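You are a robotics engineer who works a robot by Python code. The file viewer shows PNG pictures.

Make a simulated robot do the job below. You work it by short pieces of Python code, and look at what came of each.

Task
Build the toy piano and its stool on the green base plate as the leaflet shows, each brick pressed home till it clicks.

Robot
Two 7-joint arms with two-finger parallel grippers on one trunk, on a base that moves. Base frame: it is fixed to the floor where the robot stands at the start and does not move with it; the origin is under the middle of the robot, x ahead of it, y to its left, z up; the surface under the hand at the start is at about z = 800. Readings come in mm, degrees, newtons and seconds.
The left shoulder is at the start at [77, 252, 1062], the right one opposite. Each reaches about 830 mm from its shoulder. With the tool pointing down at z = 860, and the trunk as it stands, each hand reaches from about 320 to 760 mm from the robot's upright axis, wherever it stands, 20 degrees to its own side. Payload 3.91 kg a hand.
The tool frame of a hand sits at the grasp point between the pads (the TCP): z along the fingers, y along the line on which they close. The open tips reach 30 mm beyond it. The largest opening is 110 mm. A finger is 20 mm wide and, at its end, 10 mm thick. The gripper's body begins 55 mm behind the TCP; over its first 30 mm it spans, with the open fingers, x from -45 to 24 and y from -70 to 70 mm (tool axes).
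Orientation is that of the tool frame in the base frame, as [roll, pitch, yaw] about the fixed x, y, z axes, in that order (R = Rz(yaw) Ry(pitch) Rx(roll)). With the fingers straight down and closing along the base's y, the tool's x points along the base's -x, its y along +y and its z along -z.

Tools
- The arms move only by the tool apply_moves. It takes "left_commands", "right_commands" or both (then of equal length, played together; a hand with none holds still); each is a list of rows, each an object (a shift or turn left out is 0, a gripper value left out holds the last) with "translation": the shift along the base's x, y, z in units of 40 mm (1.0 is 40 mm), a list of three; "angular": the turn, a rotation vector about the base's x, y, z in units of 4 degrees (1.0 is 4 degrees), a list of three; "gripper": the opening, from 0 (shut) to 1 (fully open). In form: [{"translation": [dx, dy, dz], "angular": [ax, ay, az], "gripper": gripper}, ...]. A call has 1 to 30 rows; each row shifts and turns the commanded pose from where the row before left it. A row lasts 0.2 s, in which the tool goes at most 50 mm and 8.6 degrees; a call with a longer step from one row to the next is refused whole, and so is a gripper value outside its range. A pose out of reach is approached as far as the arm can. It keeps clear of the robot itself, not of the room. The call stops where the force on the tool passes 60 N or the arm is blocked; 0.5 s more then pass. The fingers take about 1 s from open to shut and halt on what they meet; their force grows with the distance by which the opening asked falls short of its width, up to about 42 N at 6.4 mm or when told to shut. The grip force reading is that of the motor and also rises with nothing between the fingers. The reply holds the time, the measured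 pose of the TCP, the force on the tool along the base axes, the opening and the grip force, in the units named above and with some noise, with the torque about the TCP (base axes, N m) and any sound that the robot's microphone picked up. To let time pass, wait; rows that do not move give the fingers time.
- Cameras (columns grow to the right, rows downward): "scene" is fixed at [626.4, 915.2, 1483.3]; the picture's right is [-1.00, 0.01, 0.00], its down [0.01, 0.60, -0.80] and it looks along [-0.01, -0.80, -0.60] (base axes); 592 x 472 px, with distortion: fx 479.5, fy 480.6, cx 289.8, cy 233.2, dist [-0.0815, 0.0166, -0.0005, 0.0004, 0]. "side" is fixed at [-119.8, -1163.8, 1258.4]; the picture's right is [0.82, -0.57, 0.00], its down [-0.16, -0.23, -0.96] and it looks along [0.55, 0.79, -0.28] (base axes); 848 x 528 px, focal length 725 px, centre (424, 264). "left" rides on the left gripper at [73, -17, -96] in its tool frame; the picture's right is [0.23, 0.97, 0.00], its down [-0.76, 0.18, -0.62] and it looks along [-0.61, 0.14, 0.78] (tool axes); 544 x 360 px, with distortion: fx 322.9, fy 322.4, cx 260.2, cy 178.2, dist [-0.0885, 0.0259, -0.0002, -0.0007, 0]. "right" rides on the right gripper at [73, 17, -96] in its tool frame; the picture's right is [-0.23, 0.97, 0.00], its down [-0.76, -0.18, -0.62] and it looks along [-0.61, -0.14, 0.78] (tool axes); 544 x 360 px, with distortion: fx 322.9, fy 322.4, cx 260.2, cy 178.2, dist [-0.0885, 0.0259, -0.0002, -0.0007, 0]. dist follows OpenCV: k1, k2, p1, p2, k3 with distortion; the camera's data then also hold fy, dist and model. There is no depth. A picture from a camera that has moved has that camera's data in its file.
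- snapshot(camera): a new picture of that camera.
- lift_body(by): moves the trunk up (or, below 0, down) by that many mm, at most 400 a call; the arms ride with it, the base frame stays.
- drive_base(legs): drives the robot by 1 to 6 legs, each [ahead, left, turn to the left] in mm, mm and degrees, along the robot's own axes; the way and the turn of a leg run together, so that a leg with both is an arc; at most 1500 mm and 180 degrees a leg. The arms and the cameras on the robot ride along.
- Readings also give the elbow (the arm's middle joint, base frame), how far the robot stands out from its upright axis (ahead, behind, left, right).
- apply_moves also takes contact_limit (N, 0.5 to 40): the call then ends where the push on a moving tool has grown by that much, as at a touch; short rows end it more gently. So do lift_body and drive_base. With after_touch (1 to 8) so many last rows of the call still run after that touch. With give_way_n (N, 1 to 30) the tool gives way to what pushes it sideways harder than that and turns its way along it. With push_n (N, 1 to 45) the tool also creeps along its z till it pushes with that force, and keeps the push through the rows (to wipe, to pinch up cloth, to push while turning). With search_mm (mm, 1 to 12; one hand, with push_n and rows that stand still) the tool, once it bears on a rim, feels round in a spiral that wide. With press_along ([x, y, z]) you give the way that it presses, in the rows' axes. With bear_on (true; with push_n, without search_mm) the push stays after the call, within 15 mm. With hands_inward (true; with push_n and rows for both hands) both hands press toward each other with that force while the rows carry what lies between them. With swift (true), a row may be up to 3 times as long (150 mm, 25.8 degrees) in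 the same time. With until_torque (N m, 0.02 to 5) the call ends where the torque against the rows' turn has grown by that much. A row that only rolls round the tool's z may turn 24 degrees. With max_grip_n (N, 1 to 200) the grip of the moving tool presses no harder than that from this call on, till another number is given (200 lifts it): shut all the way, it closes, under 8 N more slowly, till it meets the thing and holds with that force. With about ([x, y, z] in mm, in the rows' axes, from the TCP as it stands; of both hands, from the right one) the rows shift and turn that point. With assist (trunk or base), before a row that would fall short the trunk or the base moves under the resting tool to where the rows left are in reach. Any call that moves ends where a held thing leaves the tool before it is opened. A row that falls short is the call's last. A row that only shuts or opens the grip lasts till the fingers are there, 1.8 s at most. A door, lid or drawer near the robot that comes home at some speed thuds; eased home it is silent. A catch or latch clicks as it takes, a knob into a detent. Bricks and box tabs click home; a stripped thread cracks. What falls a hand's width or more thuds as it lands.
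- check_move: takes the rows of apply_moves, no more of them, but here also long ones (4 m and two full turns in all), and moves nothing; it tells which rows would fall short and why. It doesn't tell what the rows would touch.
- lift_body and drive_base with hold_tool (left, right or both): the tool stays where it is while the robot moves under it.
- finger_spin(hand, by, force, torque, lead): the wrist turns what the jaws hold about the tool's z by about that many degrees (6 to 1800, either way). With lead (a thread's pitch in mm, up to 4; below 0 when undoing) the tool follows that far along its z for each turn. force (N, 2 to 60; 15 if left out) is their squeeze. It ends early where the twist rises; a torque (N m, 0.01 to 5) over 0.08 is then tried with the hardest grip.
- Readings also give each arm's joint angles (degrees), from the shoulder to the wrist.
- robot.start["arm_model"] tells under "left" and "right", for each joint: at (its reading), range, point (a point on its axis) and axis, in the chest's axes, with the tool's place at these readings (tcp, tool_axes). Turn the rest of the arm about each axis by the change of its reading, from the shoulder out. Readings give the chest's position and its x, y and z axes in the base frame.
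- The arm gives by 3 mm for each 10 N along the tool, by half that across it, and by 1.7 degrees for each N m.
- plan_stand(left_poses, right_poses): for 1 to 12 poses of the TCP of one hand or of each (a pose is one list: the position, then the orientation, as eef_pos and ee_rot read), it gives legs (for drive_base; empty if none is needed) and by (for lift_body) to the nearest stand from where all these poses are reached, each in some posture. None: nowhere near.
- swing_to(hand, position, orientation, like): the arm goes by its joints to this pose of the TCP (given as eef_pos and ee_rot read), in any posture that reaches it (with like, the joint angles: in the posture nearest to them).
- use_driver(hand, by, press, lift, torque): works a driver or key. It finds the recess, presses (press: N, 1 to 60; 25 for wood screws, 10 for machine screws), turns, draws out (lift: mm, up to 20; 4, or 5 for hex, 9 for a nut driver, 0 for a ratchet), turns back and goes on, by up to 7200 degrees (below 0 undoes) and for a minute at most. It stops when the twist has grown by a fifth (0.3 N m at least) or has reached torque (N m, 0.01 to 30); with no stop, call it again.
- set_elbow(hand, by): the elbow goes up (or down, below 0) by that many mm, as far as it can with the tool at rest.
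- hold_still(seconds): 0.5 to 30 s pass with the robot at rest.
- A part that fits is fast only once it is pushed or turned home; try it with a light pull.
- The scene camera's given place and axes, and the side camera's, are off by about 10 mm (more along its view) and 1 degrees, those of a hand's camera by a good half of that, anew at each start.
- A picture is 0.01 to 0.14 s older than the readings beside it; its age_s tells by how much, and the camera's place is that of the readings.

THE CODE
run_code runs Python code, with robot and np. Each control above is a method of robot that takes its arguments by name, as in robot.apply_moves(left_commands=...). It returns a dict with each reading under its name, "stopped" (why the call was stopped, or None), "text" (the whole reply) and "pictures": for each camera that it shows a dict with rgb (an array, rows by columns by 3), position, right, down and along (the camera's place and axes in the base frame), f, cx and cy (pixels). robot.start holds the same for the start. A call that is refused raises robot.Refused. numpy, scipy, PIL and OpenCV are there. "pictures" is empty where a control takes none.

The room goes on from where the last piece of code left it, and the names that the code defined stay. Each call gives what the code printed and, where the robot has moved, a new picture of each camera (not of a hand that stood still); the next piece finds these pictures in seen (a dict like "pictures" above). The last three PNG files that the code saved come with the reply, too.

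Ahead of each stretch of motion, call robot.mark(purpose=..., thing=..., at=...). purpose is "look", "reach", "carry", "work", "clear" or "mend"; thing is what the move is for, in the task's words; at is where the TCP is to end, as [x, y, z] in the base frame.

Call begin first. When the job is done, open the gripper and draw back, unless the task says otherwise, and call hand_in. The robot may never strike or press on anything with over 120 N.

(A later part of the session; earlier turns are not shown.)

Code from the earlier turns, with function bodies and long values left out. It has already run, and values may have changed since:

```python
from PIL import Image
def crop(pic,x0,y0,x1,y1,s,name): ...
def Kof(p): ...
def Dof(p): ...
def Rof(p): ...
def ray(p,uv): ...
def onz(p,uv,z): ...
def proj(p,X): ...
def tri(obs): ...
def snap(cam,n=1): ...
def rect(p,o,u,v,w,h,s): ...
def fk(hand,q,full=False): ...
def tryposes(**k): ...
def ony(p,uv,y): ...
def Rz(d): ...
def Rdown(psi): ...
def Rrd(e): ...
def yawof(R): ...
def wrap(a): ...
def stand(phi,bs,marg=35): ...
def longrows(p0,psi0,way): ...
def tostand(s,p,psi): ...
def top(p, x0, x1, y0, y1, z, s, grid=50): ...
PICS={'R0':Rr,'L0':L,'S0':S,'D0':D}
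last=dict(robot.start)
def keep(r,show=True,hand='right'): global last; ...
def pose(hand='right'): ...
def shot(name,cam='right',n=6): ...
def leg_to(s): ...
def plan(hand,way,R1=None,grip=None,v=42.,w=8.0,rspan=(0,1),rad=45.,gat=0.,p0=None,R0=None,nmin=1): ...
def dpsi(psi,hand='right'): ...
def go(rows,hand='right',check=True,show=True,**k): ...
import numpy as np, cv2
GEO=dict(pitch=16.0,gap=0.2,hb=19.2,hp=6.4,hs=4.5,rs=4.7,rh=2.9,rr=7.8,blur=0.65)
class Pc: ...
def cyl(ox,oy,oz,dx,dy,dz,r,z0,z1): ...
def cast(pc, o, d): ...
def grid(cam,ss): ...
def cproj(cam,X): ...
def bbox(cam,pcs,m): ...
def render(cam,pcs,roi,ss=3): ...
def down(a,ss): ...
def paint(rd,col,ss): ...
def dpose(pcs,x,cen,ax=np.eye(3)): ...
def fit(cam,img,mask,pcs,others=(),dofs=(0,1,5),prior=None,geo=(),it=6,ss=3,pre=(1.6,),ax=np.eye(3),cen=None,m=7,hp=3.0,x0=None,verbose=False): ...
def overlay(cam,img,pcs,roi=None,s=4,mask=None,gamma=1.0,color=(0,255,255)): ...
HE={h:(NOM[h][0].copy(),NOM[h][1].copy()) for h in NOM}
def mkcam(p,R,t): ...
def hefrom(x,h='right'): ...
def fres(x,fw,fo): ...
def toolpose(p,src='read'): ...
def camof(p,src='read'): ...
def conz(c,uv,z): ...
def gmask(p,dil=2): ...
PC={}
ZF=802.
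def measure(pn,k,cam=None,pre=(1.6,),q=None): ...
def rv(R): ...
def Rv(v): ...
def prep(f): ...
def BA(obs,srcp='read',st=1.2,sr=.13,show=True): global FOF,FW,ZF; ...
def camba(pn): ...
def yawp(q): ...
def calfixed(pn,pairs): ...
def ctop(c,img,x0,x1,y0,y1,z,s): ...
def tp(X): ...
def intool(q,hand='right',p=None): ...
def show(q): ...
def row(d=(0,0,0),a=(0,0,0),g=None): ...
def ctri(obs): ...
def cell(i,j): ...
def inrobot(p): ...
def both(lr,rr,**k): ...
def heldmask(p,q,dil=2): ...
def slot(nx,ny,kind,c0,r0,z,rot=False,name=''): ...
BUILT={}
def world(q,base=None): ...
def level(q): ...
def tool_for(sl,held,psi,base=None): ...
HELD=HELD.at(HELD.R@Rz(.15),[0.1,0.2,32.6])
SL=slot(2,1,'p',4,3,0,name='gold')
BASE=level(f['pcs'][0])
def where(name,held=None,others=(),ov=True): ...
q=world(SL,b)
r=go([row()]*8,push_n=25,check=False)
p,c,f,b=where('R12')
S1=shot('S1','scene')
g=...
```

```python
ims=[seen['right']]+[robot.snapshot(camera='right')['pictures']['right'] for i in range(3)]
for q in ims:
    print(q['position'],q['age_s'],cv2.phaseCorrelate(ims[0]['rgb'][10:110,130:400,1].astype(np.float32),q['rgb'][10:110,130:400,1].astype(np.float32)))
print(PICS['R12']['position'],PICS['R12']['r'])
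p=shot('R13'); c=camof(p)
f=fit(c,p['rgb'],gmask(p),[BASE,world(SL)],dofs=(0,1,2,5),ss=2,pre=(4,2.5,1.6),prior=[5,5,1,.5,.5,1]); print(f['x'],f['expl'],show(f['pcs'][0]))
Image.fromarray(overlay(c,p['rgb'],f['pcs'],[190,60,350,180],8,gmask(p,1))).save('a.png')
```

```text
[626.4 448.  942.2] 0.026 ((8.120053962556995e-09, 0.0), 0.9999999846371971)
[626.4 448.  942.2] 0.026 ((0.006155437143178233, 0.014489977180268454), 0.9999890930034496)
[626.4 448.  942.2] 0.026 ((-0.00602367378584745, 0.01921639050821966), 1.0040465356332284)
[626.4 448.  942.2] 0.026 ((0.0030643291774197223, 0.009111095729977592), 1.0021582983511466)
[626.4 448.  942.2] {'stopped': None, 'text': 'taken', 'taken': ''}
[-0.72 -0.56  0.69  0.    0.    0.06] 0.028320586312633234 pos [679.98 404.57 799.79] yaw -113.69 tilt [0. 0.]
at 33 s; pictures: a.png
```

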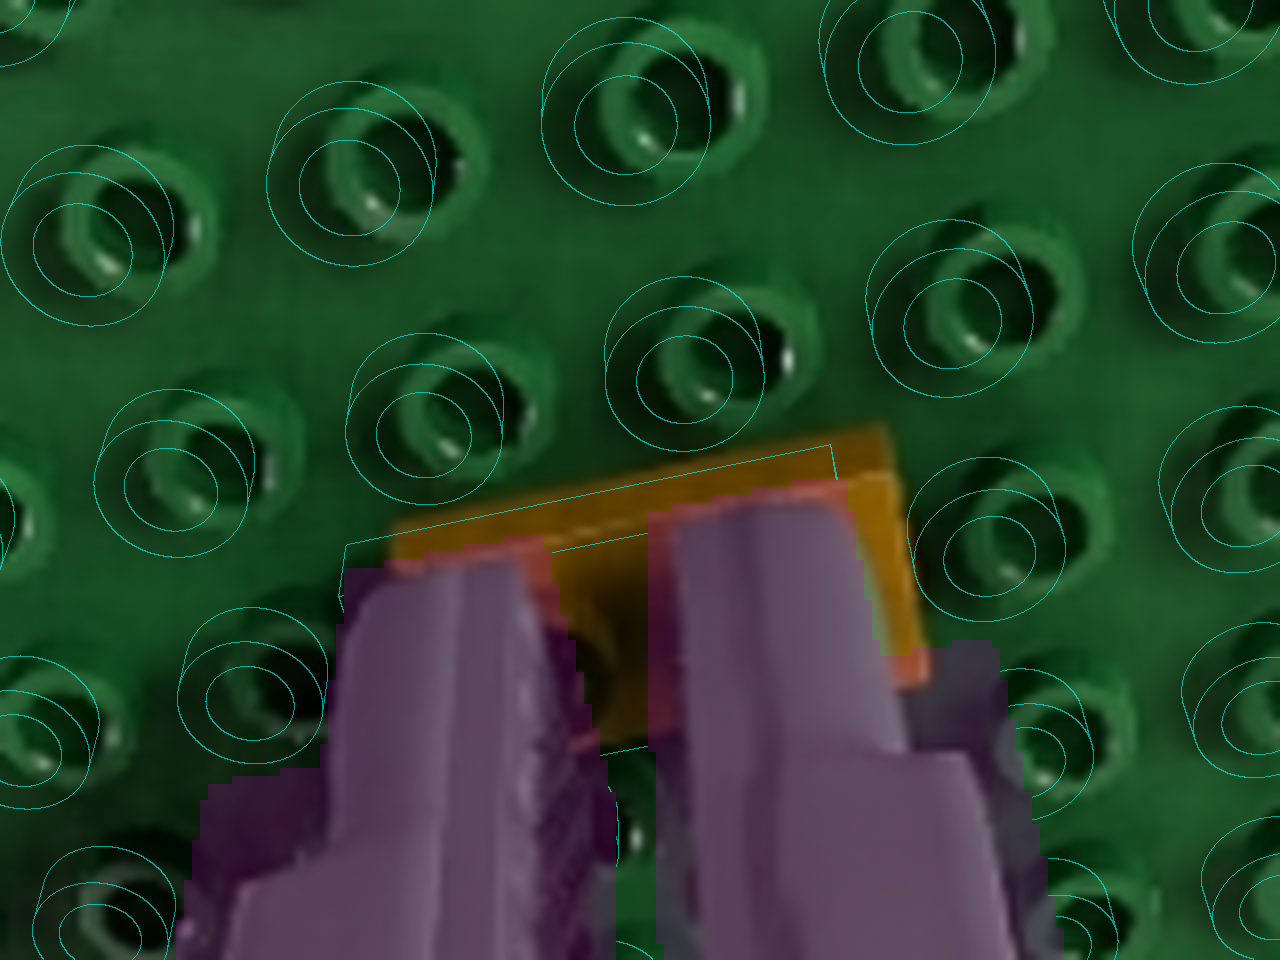

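```python
def coarse(cam,img,mask,pcs,others=(),rng=13,ss=2):
    H,W=cam['shape']; roi=bbox(cam,pcs,5); x0,y0,x1,y1=roi
    T,I,C,NX,NY=render(cam,list(pcs)+list(others),roi,ss)
    own=(I>=0)&(I<len(pcs)); M=mask[y0:y1,x0:x1].astype(np.float32)
    Wt=cv2.dilate(own[::ss,::ss].astype(np.uint8),np.ones((7,7),np.uint8))*M
    def hp(a,M):
        b=lambda s:cv2.GaussianBlur(a*M,(0,0),s)/(cv2.GaussianBlur(M,(0,0),s)+1e-4)
        return (b(1.)-b(4.))*M
    F=[]
    for k in range(len(pcs)):
        for cl in([0,5,7,1,2,3,4,10,6],[6],[5],[1,2,3,4,10]):
            mk=((I==k)&np.isin(C,cl)).astype(np.float32)
            if mk.sum()>30: F.append((hp(down(mk,ss),M)*Wt).ravel())
    U,sv,Vt=np.linalg.svd(np.array(F),full_matrices=False); Q=Vt[sv>sv[0]*.03].reshape(-1,y1-y0,x1-x0).astype(np.float32)
    Mf=mask.astype(np.float32); E=0
    for ch in range(3):
        y=cv2.copyMakeBorder(hp(img[...,ch].astype(np.float32),Mf),rng,rng,rng,rng,0)[y0:y1+2*rng,x0:x1+2*rng]
        for q in Q: E=E+cv2.matchTemplate(np.ascontiguousarray(y),q,cv2.TM_CCORR)**2
    j,i=np.unravel_index(np.argmax(E),E.shape); du=np.array([i-rng,j-rng],float)
    vv,uu=np.nonzero(own[::ss,::ss]&(M>0)); uv=np.array([uu.mean()+x0,vv.mean()+y0]); z=pcs[0].t[2]+pcs[0].h
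    return conz(cam,uv+du,z)[0]-conz(cam,uv,z)[0]
def shifted(pcs,d): return [q.at(q.R,q.t+d) for q in pcs]
def fitbase(p,held=None,rng=13,base=None,dofs=range(6)):
    base=base or BASE; c=camof(p); m=heldmask(p,held); pcs=[base]+[world(q,base) for q in BUILT.values()]
    d=coarse(c,p['rgb'],m,pcs,rng=rng); pcs=shifted(pcs,d)
    f=fit(c,p['rgb'],m,pcs,dofs=dofs,ss=2,pre=(1.6,),cen=pcs[0].t+[0,0,10],prior=[5,5,3,.3,.3,3]); b=f['pcs'][0]
    print('base coarse',d[:2],'fit',f['x'],'expl',round(f['expl'],2),show(b)); return b,f,c,m
b,f,c,m=fitbase(PICS['R13'])
Image.fromarray(overlay(c,PICS['R13']['rgb'],f['pcs'],[190,60,350,180],8,m)).save('a.png')
BASE=level(b)
CMD={'p':np.array(last['right_eef_pos'])-[0,0,12.6],'R':Rrd(last['right_ee_rot'])}; OFF=np.zeros(3)
def pose(hand='right'):
    if hand=='right': return CMD['p'].copy(),CMD['R'].copy()
    return np.array(last[hand+'_eef_pos'],float),Rrd(last[hand+'_ee_rot'])
def go(rows,hand='right',check=True,show=True,**k):
    global OFF
    assert len(rows)<=30,len(rows)
    if check:
        tx=robot.check_move(**{hand+'_commands':rows})['text']
        if 'every row' not in tx: raise RuntimeError(tx)
    r=keep(robot.apply_moves(**{hand+'_commands':rows},**k),False,hand)
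    if hand=='right':
        rd=np.array(r['right_eef_pos']); F=np.array(r['right_force'])
        if r['stopped'] or 'push_n' in k or 'contact_limit' in k:
            CMD['p']=rd+OFF-[0,0,.52*F[2] if F[2]>2 else 0]; CMD['R']=Rrd(r['right_ee_rot'])
        else:
            for w in rows:
                CMD['p']=CMD['p']+40*np.array(w.get('translation',[0,0,0])); CMD['R']=Rv(4*np.array(w.get('angular',[0,0,0.])))@CMD['R']
            if np.linalg.norm(F)<2: OFF=CMD['p']-rd
        if show: print('t',r['t'],'stop',r['stopped'],'read',rd,'cmd-read',CMD['p']-rd,rv(CMD['R']@Rrd(r['right_ee_rot']).T),'F',r.get('right_mean force',''),F,'M',r['right_moment'],'open',r['right_opening'],r['right_grasp_force'],'elbow z',r['right_elbow'][2],'HEARD' if 'heard' in r else '',r.get('heard',''))
    return r
def grasp_pose(k,psi,tip,across=True,off=0.):
    q=PC[k]; a=yawp(q)+(0 if across else 90)
    per=90 if q.nx==q.ny and across is None else 180
    ps=psi if q.kind=='r' else psi+((a-psi+per/2)%per-per/2)
    R=Rdown(ps); return np.r_[q.t[:2],ZF+30+tip]-R@[off,0,0],ps
def reach_rows(k,psi,tip,opening,across=True,off=0.,zs=935,via=(),v=44):
    T,R=pose(); Tg,ps=grasp_pose(k,psi,tip,across,off)
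    way=[np.r_[T[:2],zs]]+list(via)+[np.r_[Tg[:2],915],Tg]
    return plan('right',way,ps-yawof(R),grip=opening,gat=.12,rspan=(.1,.85),v=v,rad=38),Tg,ps
rows,Tg,ps=reach_rows('brA',-20,8,46); print(len(rows),Tg,ps,robot.check_move(right_commands=rows)['text'])
print(np.cumsum([np.array(w['translation'])*40 for w in rows],0)+CMD['p'])
```

```text
base coarse [0.22 2.79] fit [ 0.19 -0.21 -0.55 -0.24  0.05 -0.1 ] expl 0.69 pos [681.11 407.68 798.55] yaw -113.85 tilt [0.05 0.24]
19 [ 585.04 -185.14  842.15] -18.721542368676637 every row is in reach
[[ 687.3   402.5   843.8 ]
 [ 687.3   402.5   873.5 ]
 [ 686.25  396.47  915.29]
 [ 679.51  357.72  931.49]
 [ 672.05  314.86  932.02]
 [ 664.58  271.97  930.56]
 [ 657.12  229.08  929.1 ]
 [ 649.66  186.19  927.64]
 [ 642.19  143.3   926.18]
 [ 634.73  100.41  924.72]
 [ 627.27   57.52  923.26]
 [ 619.8    14.63  921.8 ]
 [ 612.34  -28.26  920.34]
 [ 604.88  -71.15  918.88]
 [ 597.41 -114.04  917.35]
 [ 590.06 -156.27  910.46]
 [ 585.1  -184.8   881.74]
 [ 585.04 -185.14  852.05]
 [ 585.04 -185.14  842.15]]
at 33 s; pictures: scene, side, a.png
```

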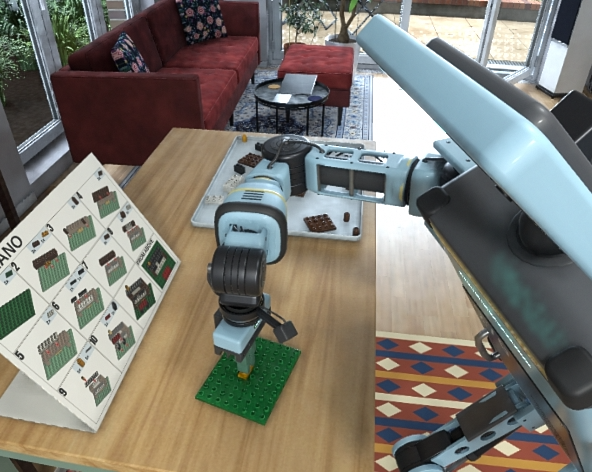

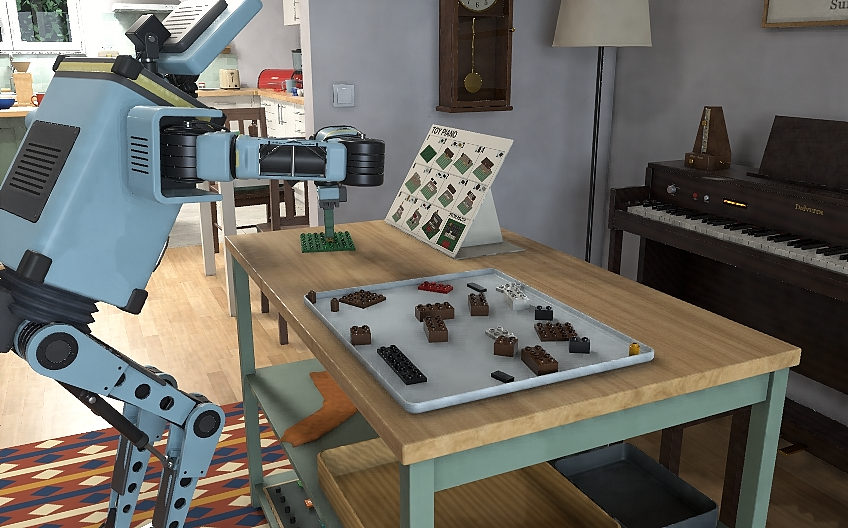

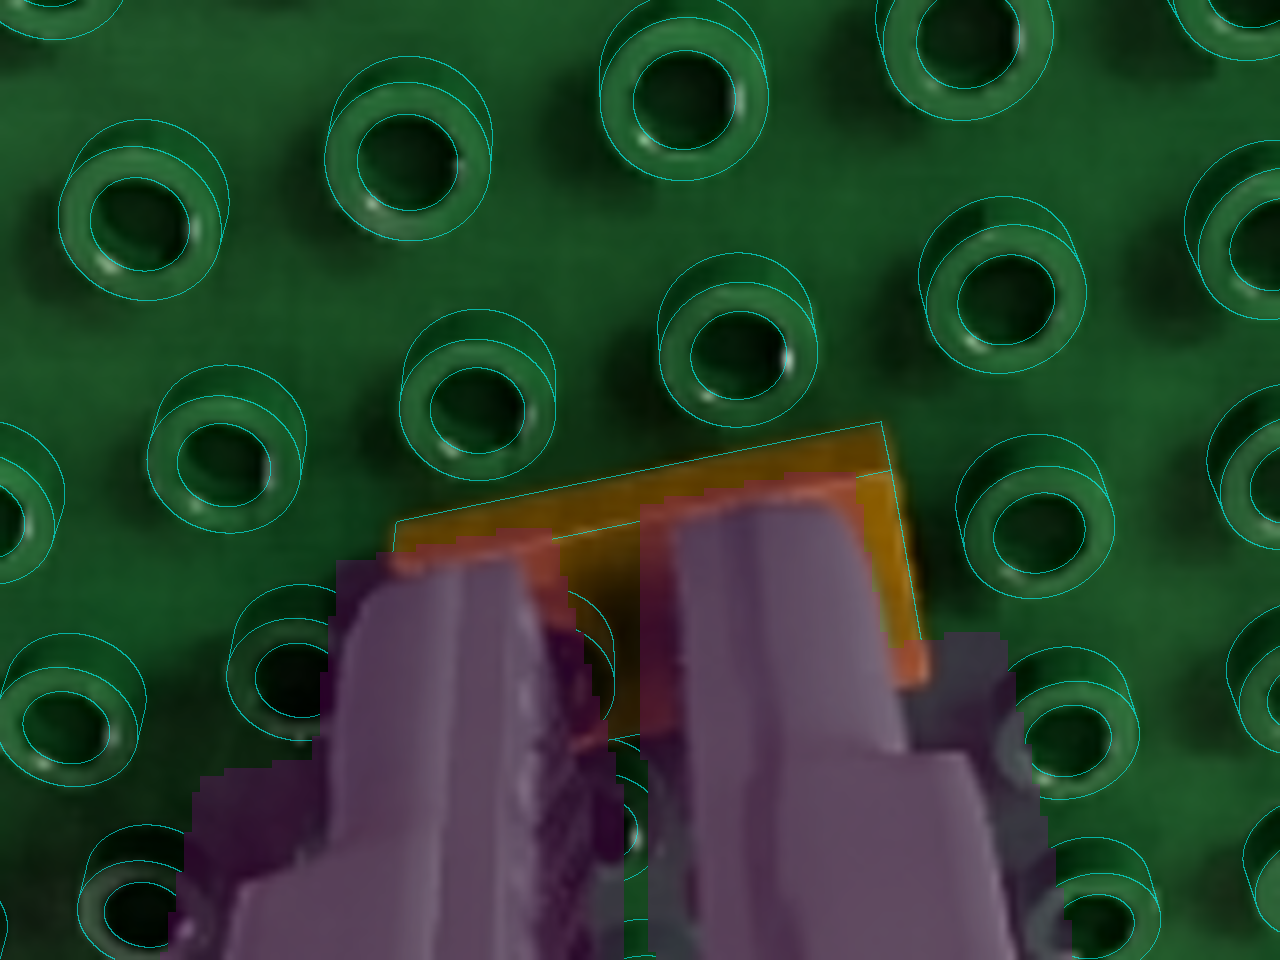

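```python
G0=dict(GEO)
for pn in('R8','R11'):
    p=PICS[pn]; b_,f,c,m=fitbase(p,HELD if pn=='R8' else Pc(2,2,'b',None,HELD.R,HELD.t+[0,0,12]))
    GEO.update(G0); g=fit(c,p['rgb'],m,[b_],dofs=range(6),ss=3,pre=(),geo=('hs','rs','rh','gap'),it=5); print({k:round(float(GEO[k]),2) for k in('hs','rs','rh','gap')},g['sd'][6:]); GEO.update(G0)
rows,Tg,ps=reach_rows('brA',-20,9,50)
robot.mark(purpose='reach',thing='brown 2x4 brick',at=[float(x) for x in Tg])
r=go(rows)
def locate(name,k,extra=(),zsd=2.0):
    p=shot(name); c=camof(p); m=gmask(p); q=PC[k]; oth=[v for kk,v in PC.items() if kk!=k]
    d=coarse(c,p['rgb'],m,[q],oth); q=shifted([q],d)[0]
    f=fit(c,p['rgb'],m,[q],shifted(oth,d),dofs=(0,1,2,5) if q.kind!='r' else (0,1,2),prior=[5,5,zsd,1,1,3])
    print(k,'coarse',d[:2],'fit',f['x'],f['sd'],'expl',round(f['expl'],2),'| in tool',show(intool(f['pcs'][0])))
    return p,c,m,f
p,c,m,f=locate('R14','brA')
Image.fromarray(overlay(c,p['rgb'],f['pcs']+[v for k,v in PC.items() if k not in('brA','gold')],[0,0,544,260],3,m)).save('a.png')
```

```text
base coarse [-0.23 -2.8 ] fit [-0.16  0.21  0.51 -0.26 -0.06  0.11] expl 0.69 pos [680.74 405.08 799.06] yaw -113.74 tilt [-0.06  0.26]
{'hs': 4.17, 'rs': 4.67, 'rh': 2.91, 'gap': 0.81} [0.03 0.01 0.   0.03]
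base coarse [-0.73 -1.79] fit [-0.24  0.08  0.15 -0.21 -0.01 -0.01] expl 0.69 pos [680.15 405.97 798.7 ] yaw -113.87 tilt [-0.01  0.21]
{'hs': 4.19, 'rs': 4.67, 'rh': 2.9, 'gap': 0.83} [0.03 0.01 0.   0.03]
t 37.6 stop None read [ 582.6 -186.2  844.9] cmd-read [ 2.44  1.06 -1.75] [ 0.13 -0.25 -0.22] F  [-0.3 -0.8 -0.3] M [0.01, 0.0, 0.02] open 50.2 0.0 elbow z 1067.9  
brA coarse [0.95 2.56] fit [ 1.23 -0.6  -2.46  0.    0.    0.01] [0.02 0.01 0.04 0.02] expl 0.65 | in tool pos [-1.43  2.55 41.46] yaw 179.99 tilt [-0. -0.]
at 38 s; pictures: scene, right, side, a.png
```

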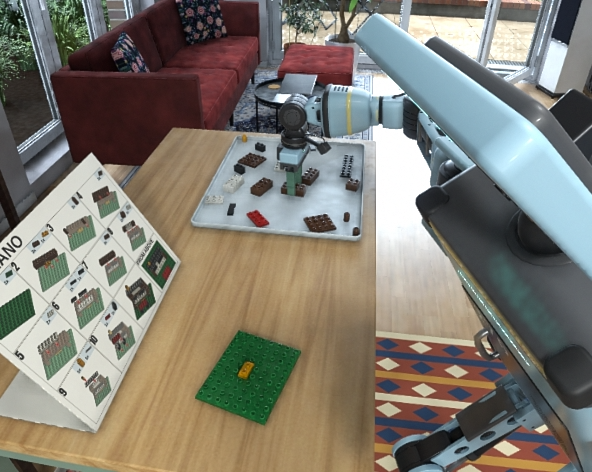

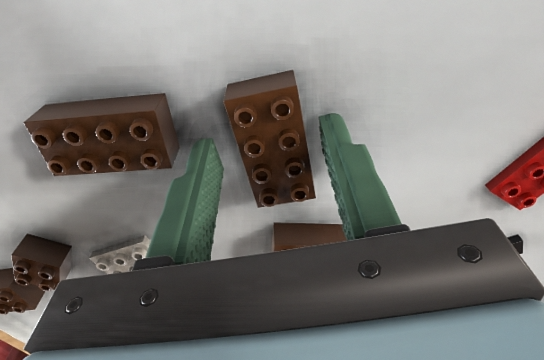

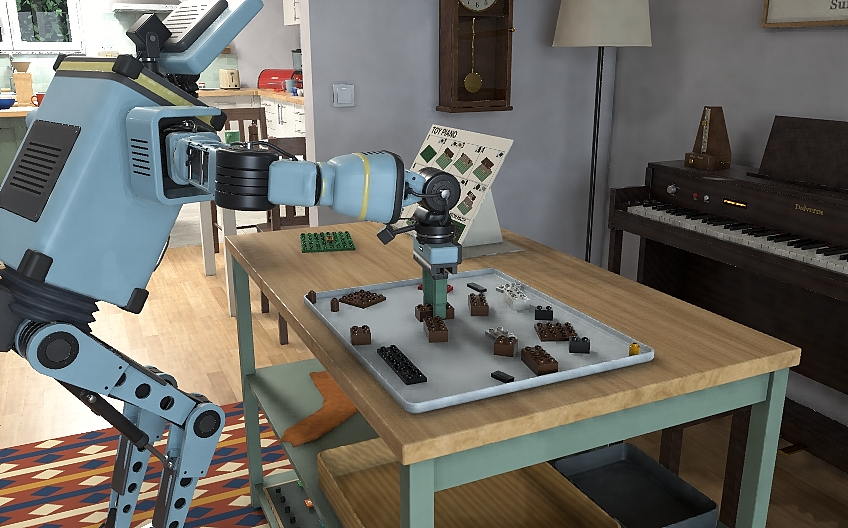

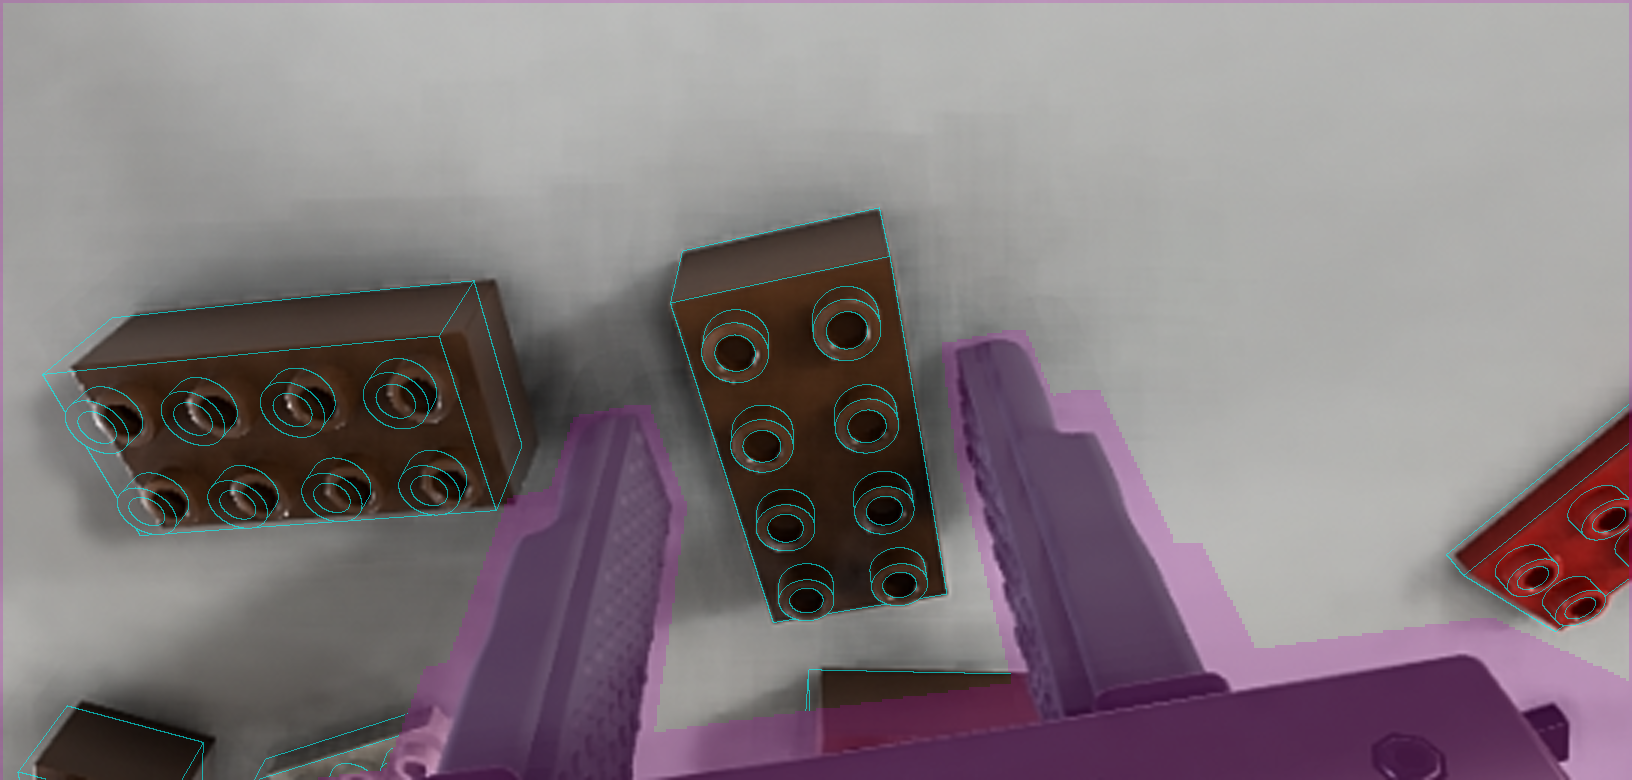

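```python
TIP=31.0; PC.pop('gold',None)
def take(k,f,tip=None,force=200,off=0.,sync=True):
    """centre on the located piece while closing; returns the held model"""
    global OFF
    q=f['pcs'][0]; qt=intool(q); T,R=pose()
    dy=0 if q.kind=='r' else (yawp(q)-yawof(R)+45)%90-45
    d=R@np.array([qt.t[0]-off,qt.t[1],0 if tip is None else qt.t[2]-TIP-tip])
    big=np.linalg.norm(d)>1.2
    rows=([row(d,[0,0,dy]),row(g=0)] if big else [row(d,[0,0,dy],g=0)])+[row(g=0)]
    r=go(rows,check=False,max_grip_n=force)
    h=intool(q); 
    if sync: e=PC[k].t-q.t; CMD['p']+=e; OFF=OFF+e
    p=shot('H_'+k); ch=mkcam(p,*HE['right']); h=h.at(h.R,[h.t[0],0.1,h.t[2]])
    g=fit(ch,p['rgb'],gmask(p,1),[h],dofs=(0,1,5) if q.kind!='r' else (0,1),pre=(1.6,),prior=[3,3,1,1,1,2])
    g2=fit(ch,p['rgb'],gmask(p,1),g['pcs'],dofs=(0,1,2,5) if q.kind!='r' else (0,1,2),pre=(),prior=[3,3,2,1,1,2])
    print('held',show(g['pcs'][0]),round(g['expl'],2),'z free',g2['x'][:3],g2['sd'][2].round(2))
    PC.pop(k); return g['pcs'][0]
def carry(sl,psi,hover=10,zs=935,via=(),v=44):
    T,R=pose(); Tt,Rt=tool_for(sl,HELD,psi); Rt=Rdown(yawof(Rt)); ps=psi+wrap(yawof(Rt)-psi)
    zt=max(zs,Tt[2]+hover+45)
    way=[np.r_[T[:2],920]]+list(via)+[np.r_[Tt[:2],zt],Tt+[0,0,hover]]
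    return plan('right',way,ps-yawof(R),rspan=(.1,.85),v=v,rad=36),Tt
def aim(name,sl,psi,refit=True,zsd=None):
    global BASE,HELD
    p=shot(name); b,f,c,m=fitbase(p,HELD); BASE=level(b)
    ch=mkcam(p,*HE['right'])
    g=fit(ch,p['rgb'],gmask(p,1),[HELD],dofs=(0,1,5) if HELD.kind!='r' else (0,1),pre=(),prior=[1,1,1,1,1,1])
    print('held now',g['x'],round(g['expl'],2))
    if refit and g['expl']>.35 and np.abs(g['x']).max()<1.5: HELD=HELD.at(Rv(g['x'][3:]*.5)@HELD.R,HELD.t+.5*g['x'][:3])
    Tt,Rt=tool_for(sl,HELD,psi,b); d=Tt-p['T']; a=rv(Rt@p['R'].T); print('to seat',d,a)
    T,R=pose(); Image.fromarray(overlay(c,p['rgb'],[HELD.moved(R,T)]+f['pcs'],[60,0,480,250],3,gmask(p,1))).save('a.png')
    return d,a
HELD=take('brA',f,tip=8.5)
SL=slot(4,2,'b',1,1,0,name='brA')
rows,Tt=carry(SL,66); robot.mark(purpose='carry',thing='brown 2x4 brick',at=[float(x) for x in Tt])
r=go(rows)
d,a=aim('R15',SL,66)
```

```text
t 38.5 stop None read [ 585.8 -185.5  842.4] cmd-read [ 1.41  2.31 -1.21] [ 0.13 -0.25 -0.11] F [-0.13, 0.23, -0.38] [ 1.2 -0.6  0.6] M [-0.01, 0.02, 0.03] open 30.4 41.0 elbow z 1069.6  
held pos [-0.24 -0.01 39.5 ] yaw 179.99 tilt [-0. -0.] 0.61 z free [ 0.08  0.02 -0.16] 0.04
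t 42.9 stop None read [723.7 424.9 853.8] cmd-read [-0.48 -1.07  0.65] [ 0.09 -0.04 -0.16] F  [-0.7  0.3  0. ] M [0.02, 0.0, 0.0] open 30.4 42.3 elbow z 1037.8  
base coarse [-2.76 -1.02] fit [-0.13 -0.77  0.58  0.05 -0.3  -0.23] expl 0.55 pos [678.28 405.94 799.12] yaw -114.08 tilt [-0.3  -0.05]
held now [-0.06  0.09  0.    0.    0.   -0.05] 0.41
to seat [-2.99 -2.04 -9.19] [ 0.05 -0.3  -0.25]
at 43 s; pictures: scene, right, side, a.png
```

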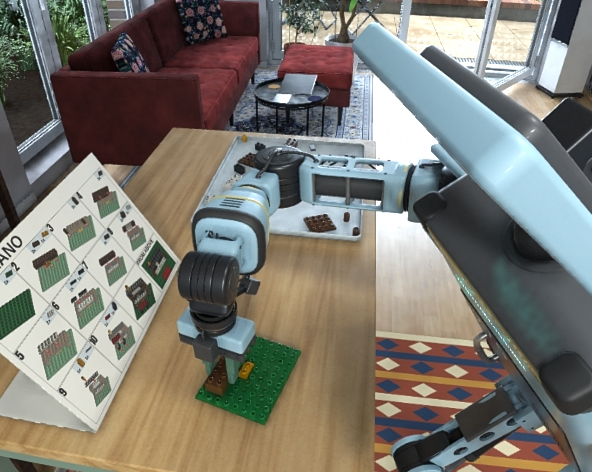

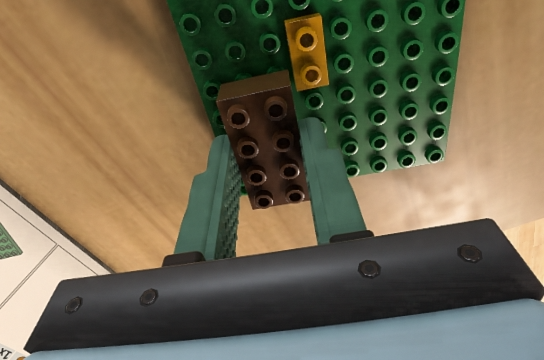

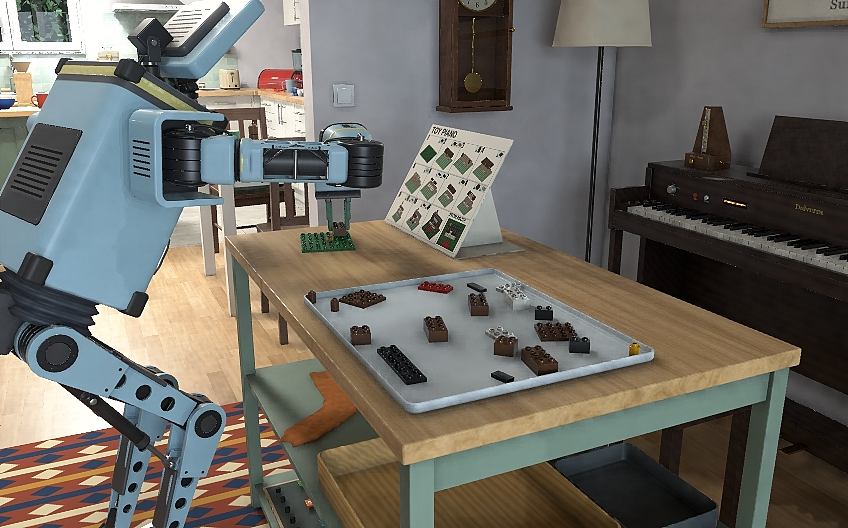

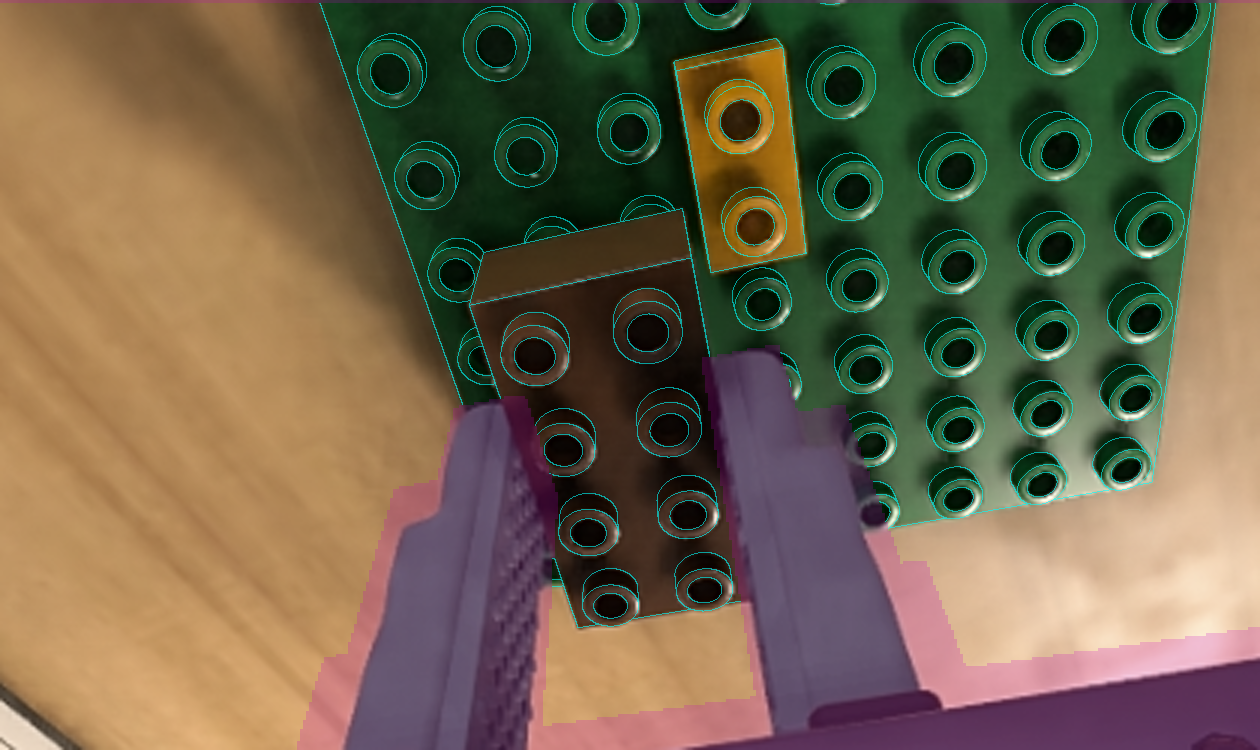

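```python
def setdown(d,a,extra=1.0,bias=(0,0),nz=2.6):
    d=np.array(d,float); d[:2]+=(BASE.R@np.r_[bias,0])[:2]; dz=d[2]-extra
    rows=[row([d[0],d[1],-.8],[0,0,a[2]])]
    if np.linalg.norm(d[:2])>1.5: rows.append(row([0,0,-.7])); dz+=.7
    dz+=.8; n=int(np.ceil(-dz/nz)); return rows+[row([0,0,dz/n])]*n
def state(name,sl,psi):
    global BASE
    p=shot(name); p['T']=np.array(last['right_eef_pos'])+OFF
    b,f,c,m=fitbase(p,HELD,rng=9); BASE=level(b)
    ch=mkcam(p,*HE['right'])
    g=fit(ch,p['rgb'],gmask(p,1),[HELD],dofs=(0,1,2,3,4,5) if HELD.kind!='r' else (0,1,2),pre=(),prior=[1,1,1,1,1,1])
    Tt,Rt=tool_for(sl,HELD,psi,b); d=Tt-p['T']; print('to seat (tool)',d,'plate axes',b.R.T@d,rv(Rt@p['R'].T),'| slip',g['x'],round(g['expl'],2))
    return d
robot.mark(purpose='work',thing='brown 2x4 brick',at=[float(x) for x in CMD['p']+d])
r=go(setdown(d,a,bias=(0,.15)),check=False)
d=state('R16',SL,66)
```

```text
t 44.3 stop None read [723.7 423.7 847.5] cmd-read [-3.34 -1.97 -3.24] [ 0.04  0.09 -0.41] F  [-1.1 -0.5 10.6] M [-0.08, 0.01, 0.01] open 30.4 41.5 elbow z 1034.6  
base coarse [3.06 0.73] fit [-0.3  -0.1   0.2  -0.03 -0.16  0.09] expl 0.52 pos [681.01 406.56 799.32] yaw -113.99 tilt [-0.16  0.03]
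to seat (tool) [-0.18 -0.09 -2.81] plate axes [ 0.16 -0.13 -2.81] [-0.03 -0.16  0.09] | slip [ 0.05  0.02 -0.12  0.47 -0.28 -0.12] 0.4
at 44 s; pictures: scene, right, side
```

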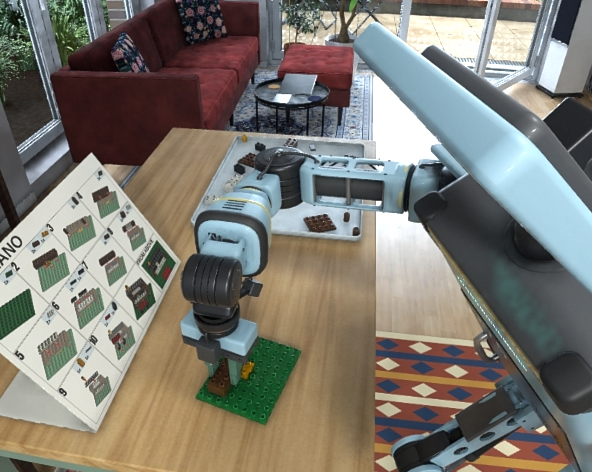

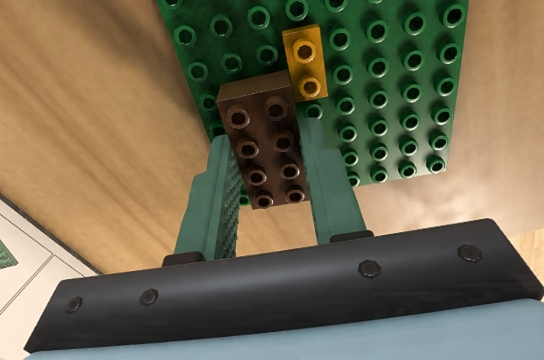

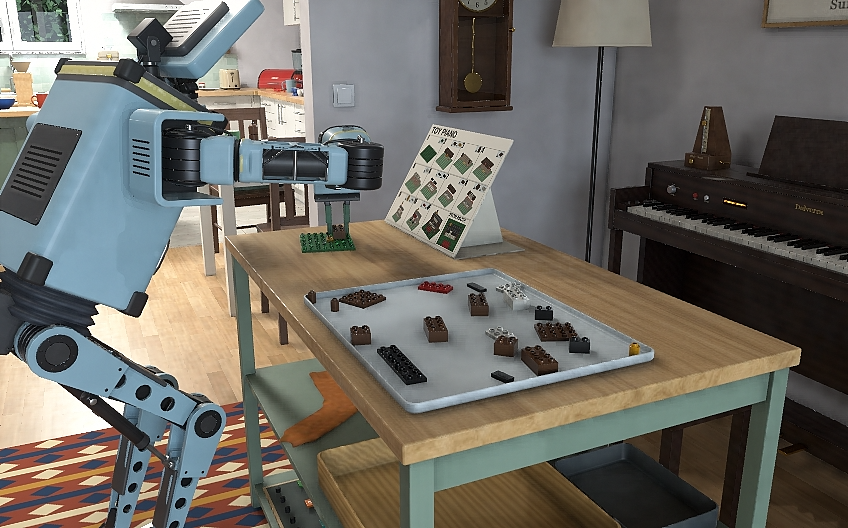

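```python
TRK=[]
def track(n=3):
    p=snap('scene',n); c=mkcam(p,PICS['S0']['Rfix'],PICS['S0']['tfix']); T,R=pose(); m=np.zeros(p['rgb'].shape[:2],np.uint8)
    o=last['right_opening']/2+18
    for box in(((-14,14),(-o,o),(-55,40)),((-50,30),(-72,72),(-130,-55)),((50,105),(-10,45),(-130,-75)),((-70,70),(-70,70),(-270,-120))):
        X=np.array([[x,y,z] for x in box[0] for y in box[1] for z in box[2]])@R.T+T
        cv2.fillConvexPoly(m,cv2.convexHull(np.round(cproj(c,X)).astype(np.int32)),1)
    b=TRK[-1] if TRK else BASE.at(BASE.R,[678.7,408.3,799.1])
    g=fit(c,p['rgb'],m==0,[b]+[world(q,b) for q in BUILT.values()],dofs=(0,1,5),pre=(1.6,),ss=2,cen=b.t); TRK.append(g['pcs'][0])
    print('scene: plate at',g['pcs'][0].t[:2],round(yawp(g['pcs'][0]),2),'expl',round(g['expl'],2))
track()
r=go([row([0,0,-3.5])]*2+[row([0,0,-2.5])]+[row()]*2,check=False)
track(); d=state('R17',SL,66)
```

```text
scene: plate at [677.32 405.37] -113.3 expl 0.6
t 45.4 stop None read [720.5 423.7 844.6] cmd-read [-0.14 -1.97 -9.84] [ 0.26  0.1  -0.32] F [-1.58, -3.1, 21.66] [-0.9 -4.  21.8] M [-0.08, 0.1, 0.01] open 30.4 41.8 elbow z 1035.2 HEARD click
scene: plate at [677.32 405.36] -113.33 expl 0.61
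base coarse [-3.49  0.25] fit [ 0.27 -0.29  0.4   0.06 -0.07  0.02] expl 0.51 pos [677.76 406.53 799.72] yaw -113.97 tilt [-0.07 -0.06]
to seat (tool) [-0.15 -0.17  0.45] plate axes [ 0.21 -0.07  0.45] [ 0.06 -0.07  0.11] | slip [-0.23 -0.    0.19  0.21 -0.56 -0.2 ] 0.4
at 45 s; pictures: scene, right, side
```

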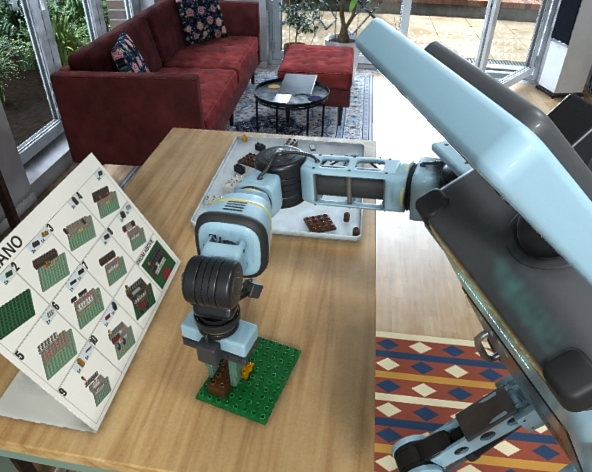

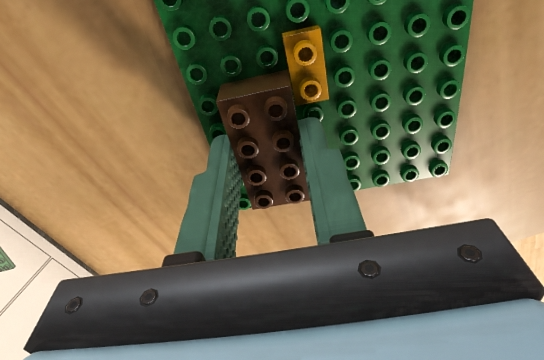

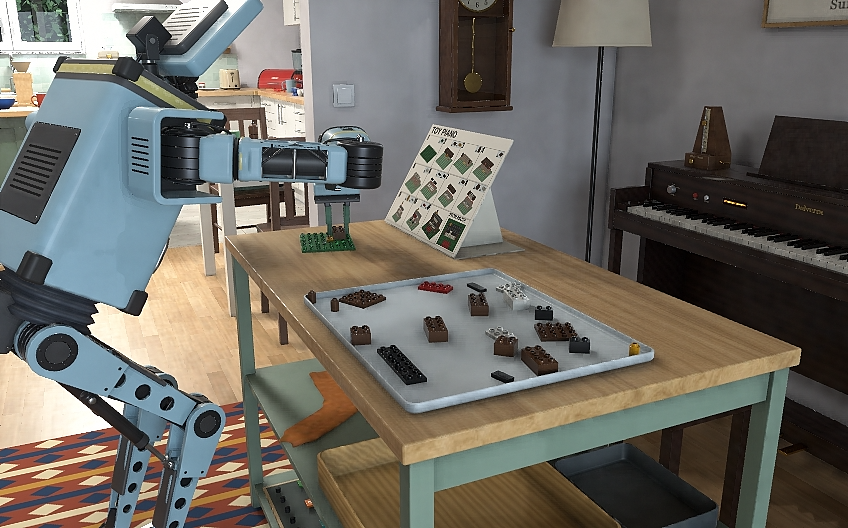

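```python
BUILT['brA']=SL
# fold the constant 0.28 degree tilt seen at both headings into the camera's mount
Q=Rv(np.array([-0.24,0.15,0])); t_=np.array([np.radians(.15),np.radians(.24),-1]); 
if np.linalg.norm((Q@t_)[:2])>1e-3: Q=Q.T
print(np.degrees(Q@t_)); pv=np.array([0,0,30.]); HE['right']=(Q@HE['right'][0],pv+Q@(HE['right'][1]-pv))
def leave_and_reach(k,psi,tip,opening,unload=0,rel=None,across=True,off=0.,thing='',zs=935,via=()):
    pre=[]
    if unload: pre.append(row([0,0,unload]))
    if rel: pre.append(row(g=rel))
    save=CMD['p'].copy(); CMD['p']=save+[0,0,unload]
    rows,Tg,ps=reach_rows(k,psi,tip,opening,across,off,zs,via); CMD['p']=save
    tx=robot.check_move(right_commands=(pre+rows)[:30])['text']
    if 'every row' not in tx: raise RuntimeError(tx)
    if pre:
        robot.mark(purpose='clear',thing=LASTTHING,at=[float(x) for x in save+[0,0,unload]]); go(pre,check=False,show=False)
    robot.mark(purpose='reach',thing=thing,at=[float(x) for x in Tg])
    return go(rows,check=False)
LASTTHING='brown 2x4 brick'
r=leave_and_reach('brB',63,9,48,unload=9.5,rel=41,thing='brown 2x4 brick')
p,c,m,f=locate('R18','brB'); track()
Image.fromarray(overlay(c,p['rgb'],f['pcs'],[0,0,544,260],2,m)).save('a.png')
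```

```text
[ -0.   -0.  -57.3]
t 50.9 stop None read [ 539.2 -250.7  841. ] cmd-read [-1.42 -2.56  2.15] [ 0.13 -0.18 -0.17] F  [ 0.2  0.4 -0.3] M [-0.02, 0.02, -0.01] open 48.5 0.1 elbow z 1063.6  
brB coarse [-1.32 -0.92] fit [-0.46 -0.89  0.88  0.    0.   -0.31] [0.02 0.02 0.04 0.03] expl 0.64 | in tool pos [ 2.42  0.78 38.12] yaw -179.69 tilt [-0.  0.]
scene: plate at [677.18 405.33] -113.33 expl 0.62
at 51 s; pictures: scene, right, side, a.png
```

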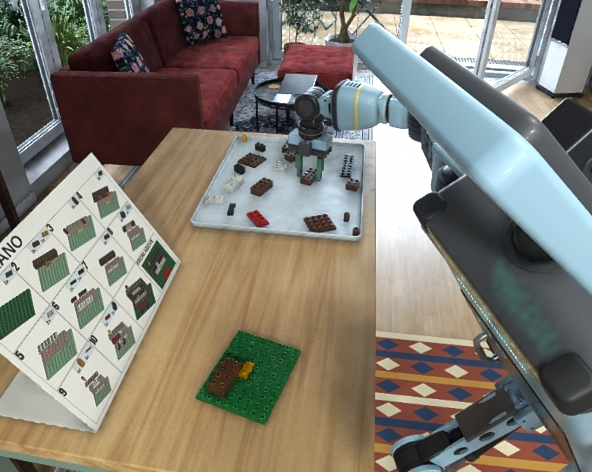

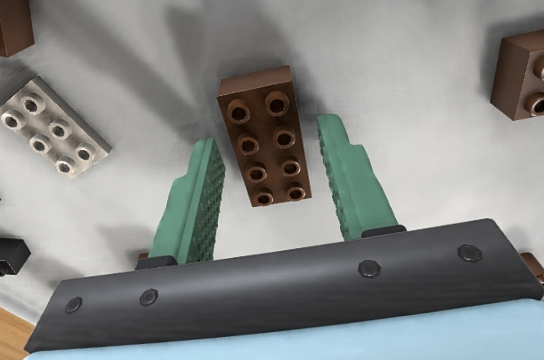

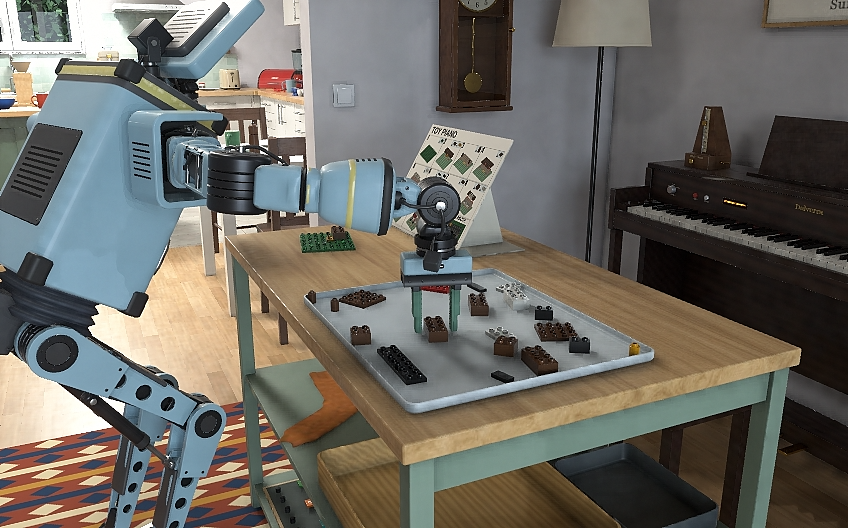

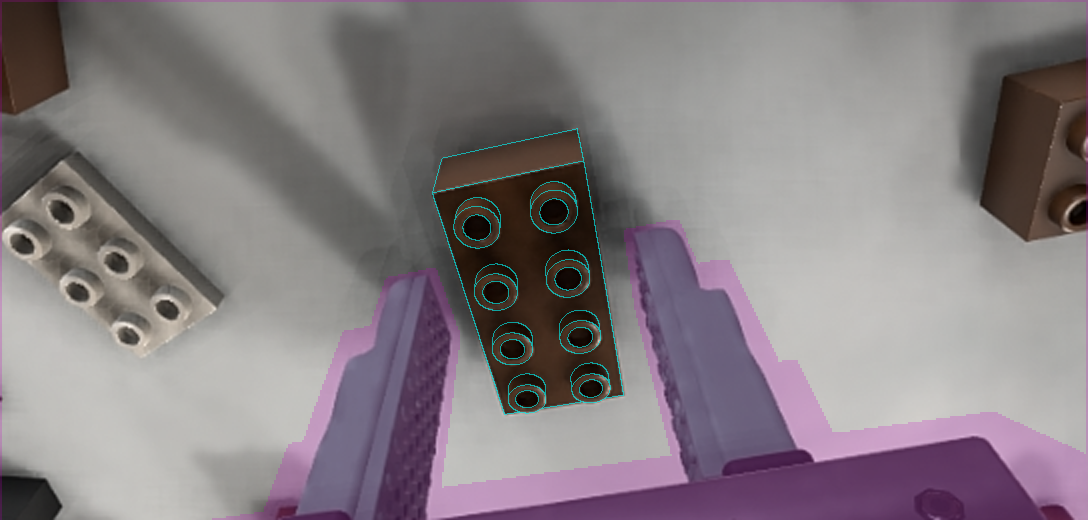

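```python
def take(k,f,tip=None,force=200,off=0.,w=.5):
    global ZF
    q=f['pcs'][0]; qt=intool(q); T,R=pose()
    dy=0 if q.kind=='r' else (yawp(q)-yawof(R)+45)%90-45
    d=R@np.array([qt.t[0]-off,qt.t[1],0 if tip is None else qt.t[2]-TIP-tip])
    big=np.linalg.norm(d)>1.5
    rows=([row(d,[0,0,dy]),row(g=0)] if big else [row(d,[0,0,dy],g=0),row(g=0)])
    r=go(rows,check=False,max_grip_n=force)
    h=intool(q); e=(q.t-PC[k].t)*w; PC.pop(k); ZF+=e[2]
    for kk in PC: PC[kk]=PC[kk].at(PC[kk].R,PC[kk].t+e)
    p=shot('H_'+k); ch=mkcam(p,*HE['right']); h=h.at(h.R,[h.t[0],0.1,h.t[2]])
    g=fit(ch,p['rgb'],gmask(p,1),[h],dofs=(0,1,5) if q.kind!='r' else (0,1),pre=(1.6,),prior=[3,3,1,1,1,2])
    g2=fit(ch,p['rgb'],gmask(p,1),g['pcs'],dofs=(0,1,2,5) if q.kind!='r' else (0,1,2),pre=(),prior=[3,3,2,1,1,2])
    print('held',show(g['pcs'][0]),round(g['expl'],2),'z free',g2['x'][:3],g2['sd'][2].round(2))
    return g['pcs'][0]
def carry(sl,psi,hover=10,side=(0,0),zs=935,via=(),v=44,thing=''):
    global LASTTHING
    T,R=pose(); Tt,Rt=tool_for(sl,HELD,psi); ps=psi+wrap(yawof(Rt)-psi)
    Th=Tt+BASE.R@np.r_[side,hover]; zt=max(zs,Th[2]+45)
    way=[np.r_[T[:2],920]]+list(via)+[np.r_[Th[:2],zt],Th]
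    rows=plan('right',way,ps-yawof(R),rspan=(.1,.85),v=v,rad=36)
    robot.mark(purpose='carry',thing=thing,at=[float(x) for x in Tt]); LASTTHING=thing
    return go(rows)
HELD=take('brB',f,tip=8)
SL=slot(4,2,'b',5,1,0,name='brB')
r=carry(SL,66,hover=12,side=(5,1),thing='brown 2x4 brick')
d,a=aim('R19',SL,66)
```

```text
t 51.7 stop None read [ 539.2 -253.2  842. ] cmd-read [-3.2  -1.88  2.03] [ 0.13 -0.18 -0.38] F  [-0.2  0.7  0.9] M [0.01, -0.02, 0.03] open 30.4 41.9 elbow z 1062.2  
held pos [-0.02  0.11 39.  ] yaw 179.66 tilt [-0.  0.] 0.57 z free [-0.31 -0.09  0.49] 0.05
t 56.2 stop None read [695.2 360.3 854.6] cmd-read [-2.24 -1.06  2.52] [ 0.31 -0.03 -0.4 ] F  [-0.2 -0.1  1.1] M [0.01, 0.0, -0.05] open 30.4 42.1 elbow z 1036.7  
base coarse [0.68 0.19] fit [ 0.31 -1.1   1.55  0.21  0.18 -0.04] expl 0.45 pos [678.71 405.65 801.27] yaw -114.01 tilt [ 0.18 -0.21]
held now [-0.06  0.    0.    0.    0.    0.04] 0.51
to seat [  2.18   3.9  -10.66] [ 0.21  0.18 -0.02]
at 56 s; pictures: scene, right, side, a.png
```

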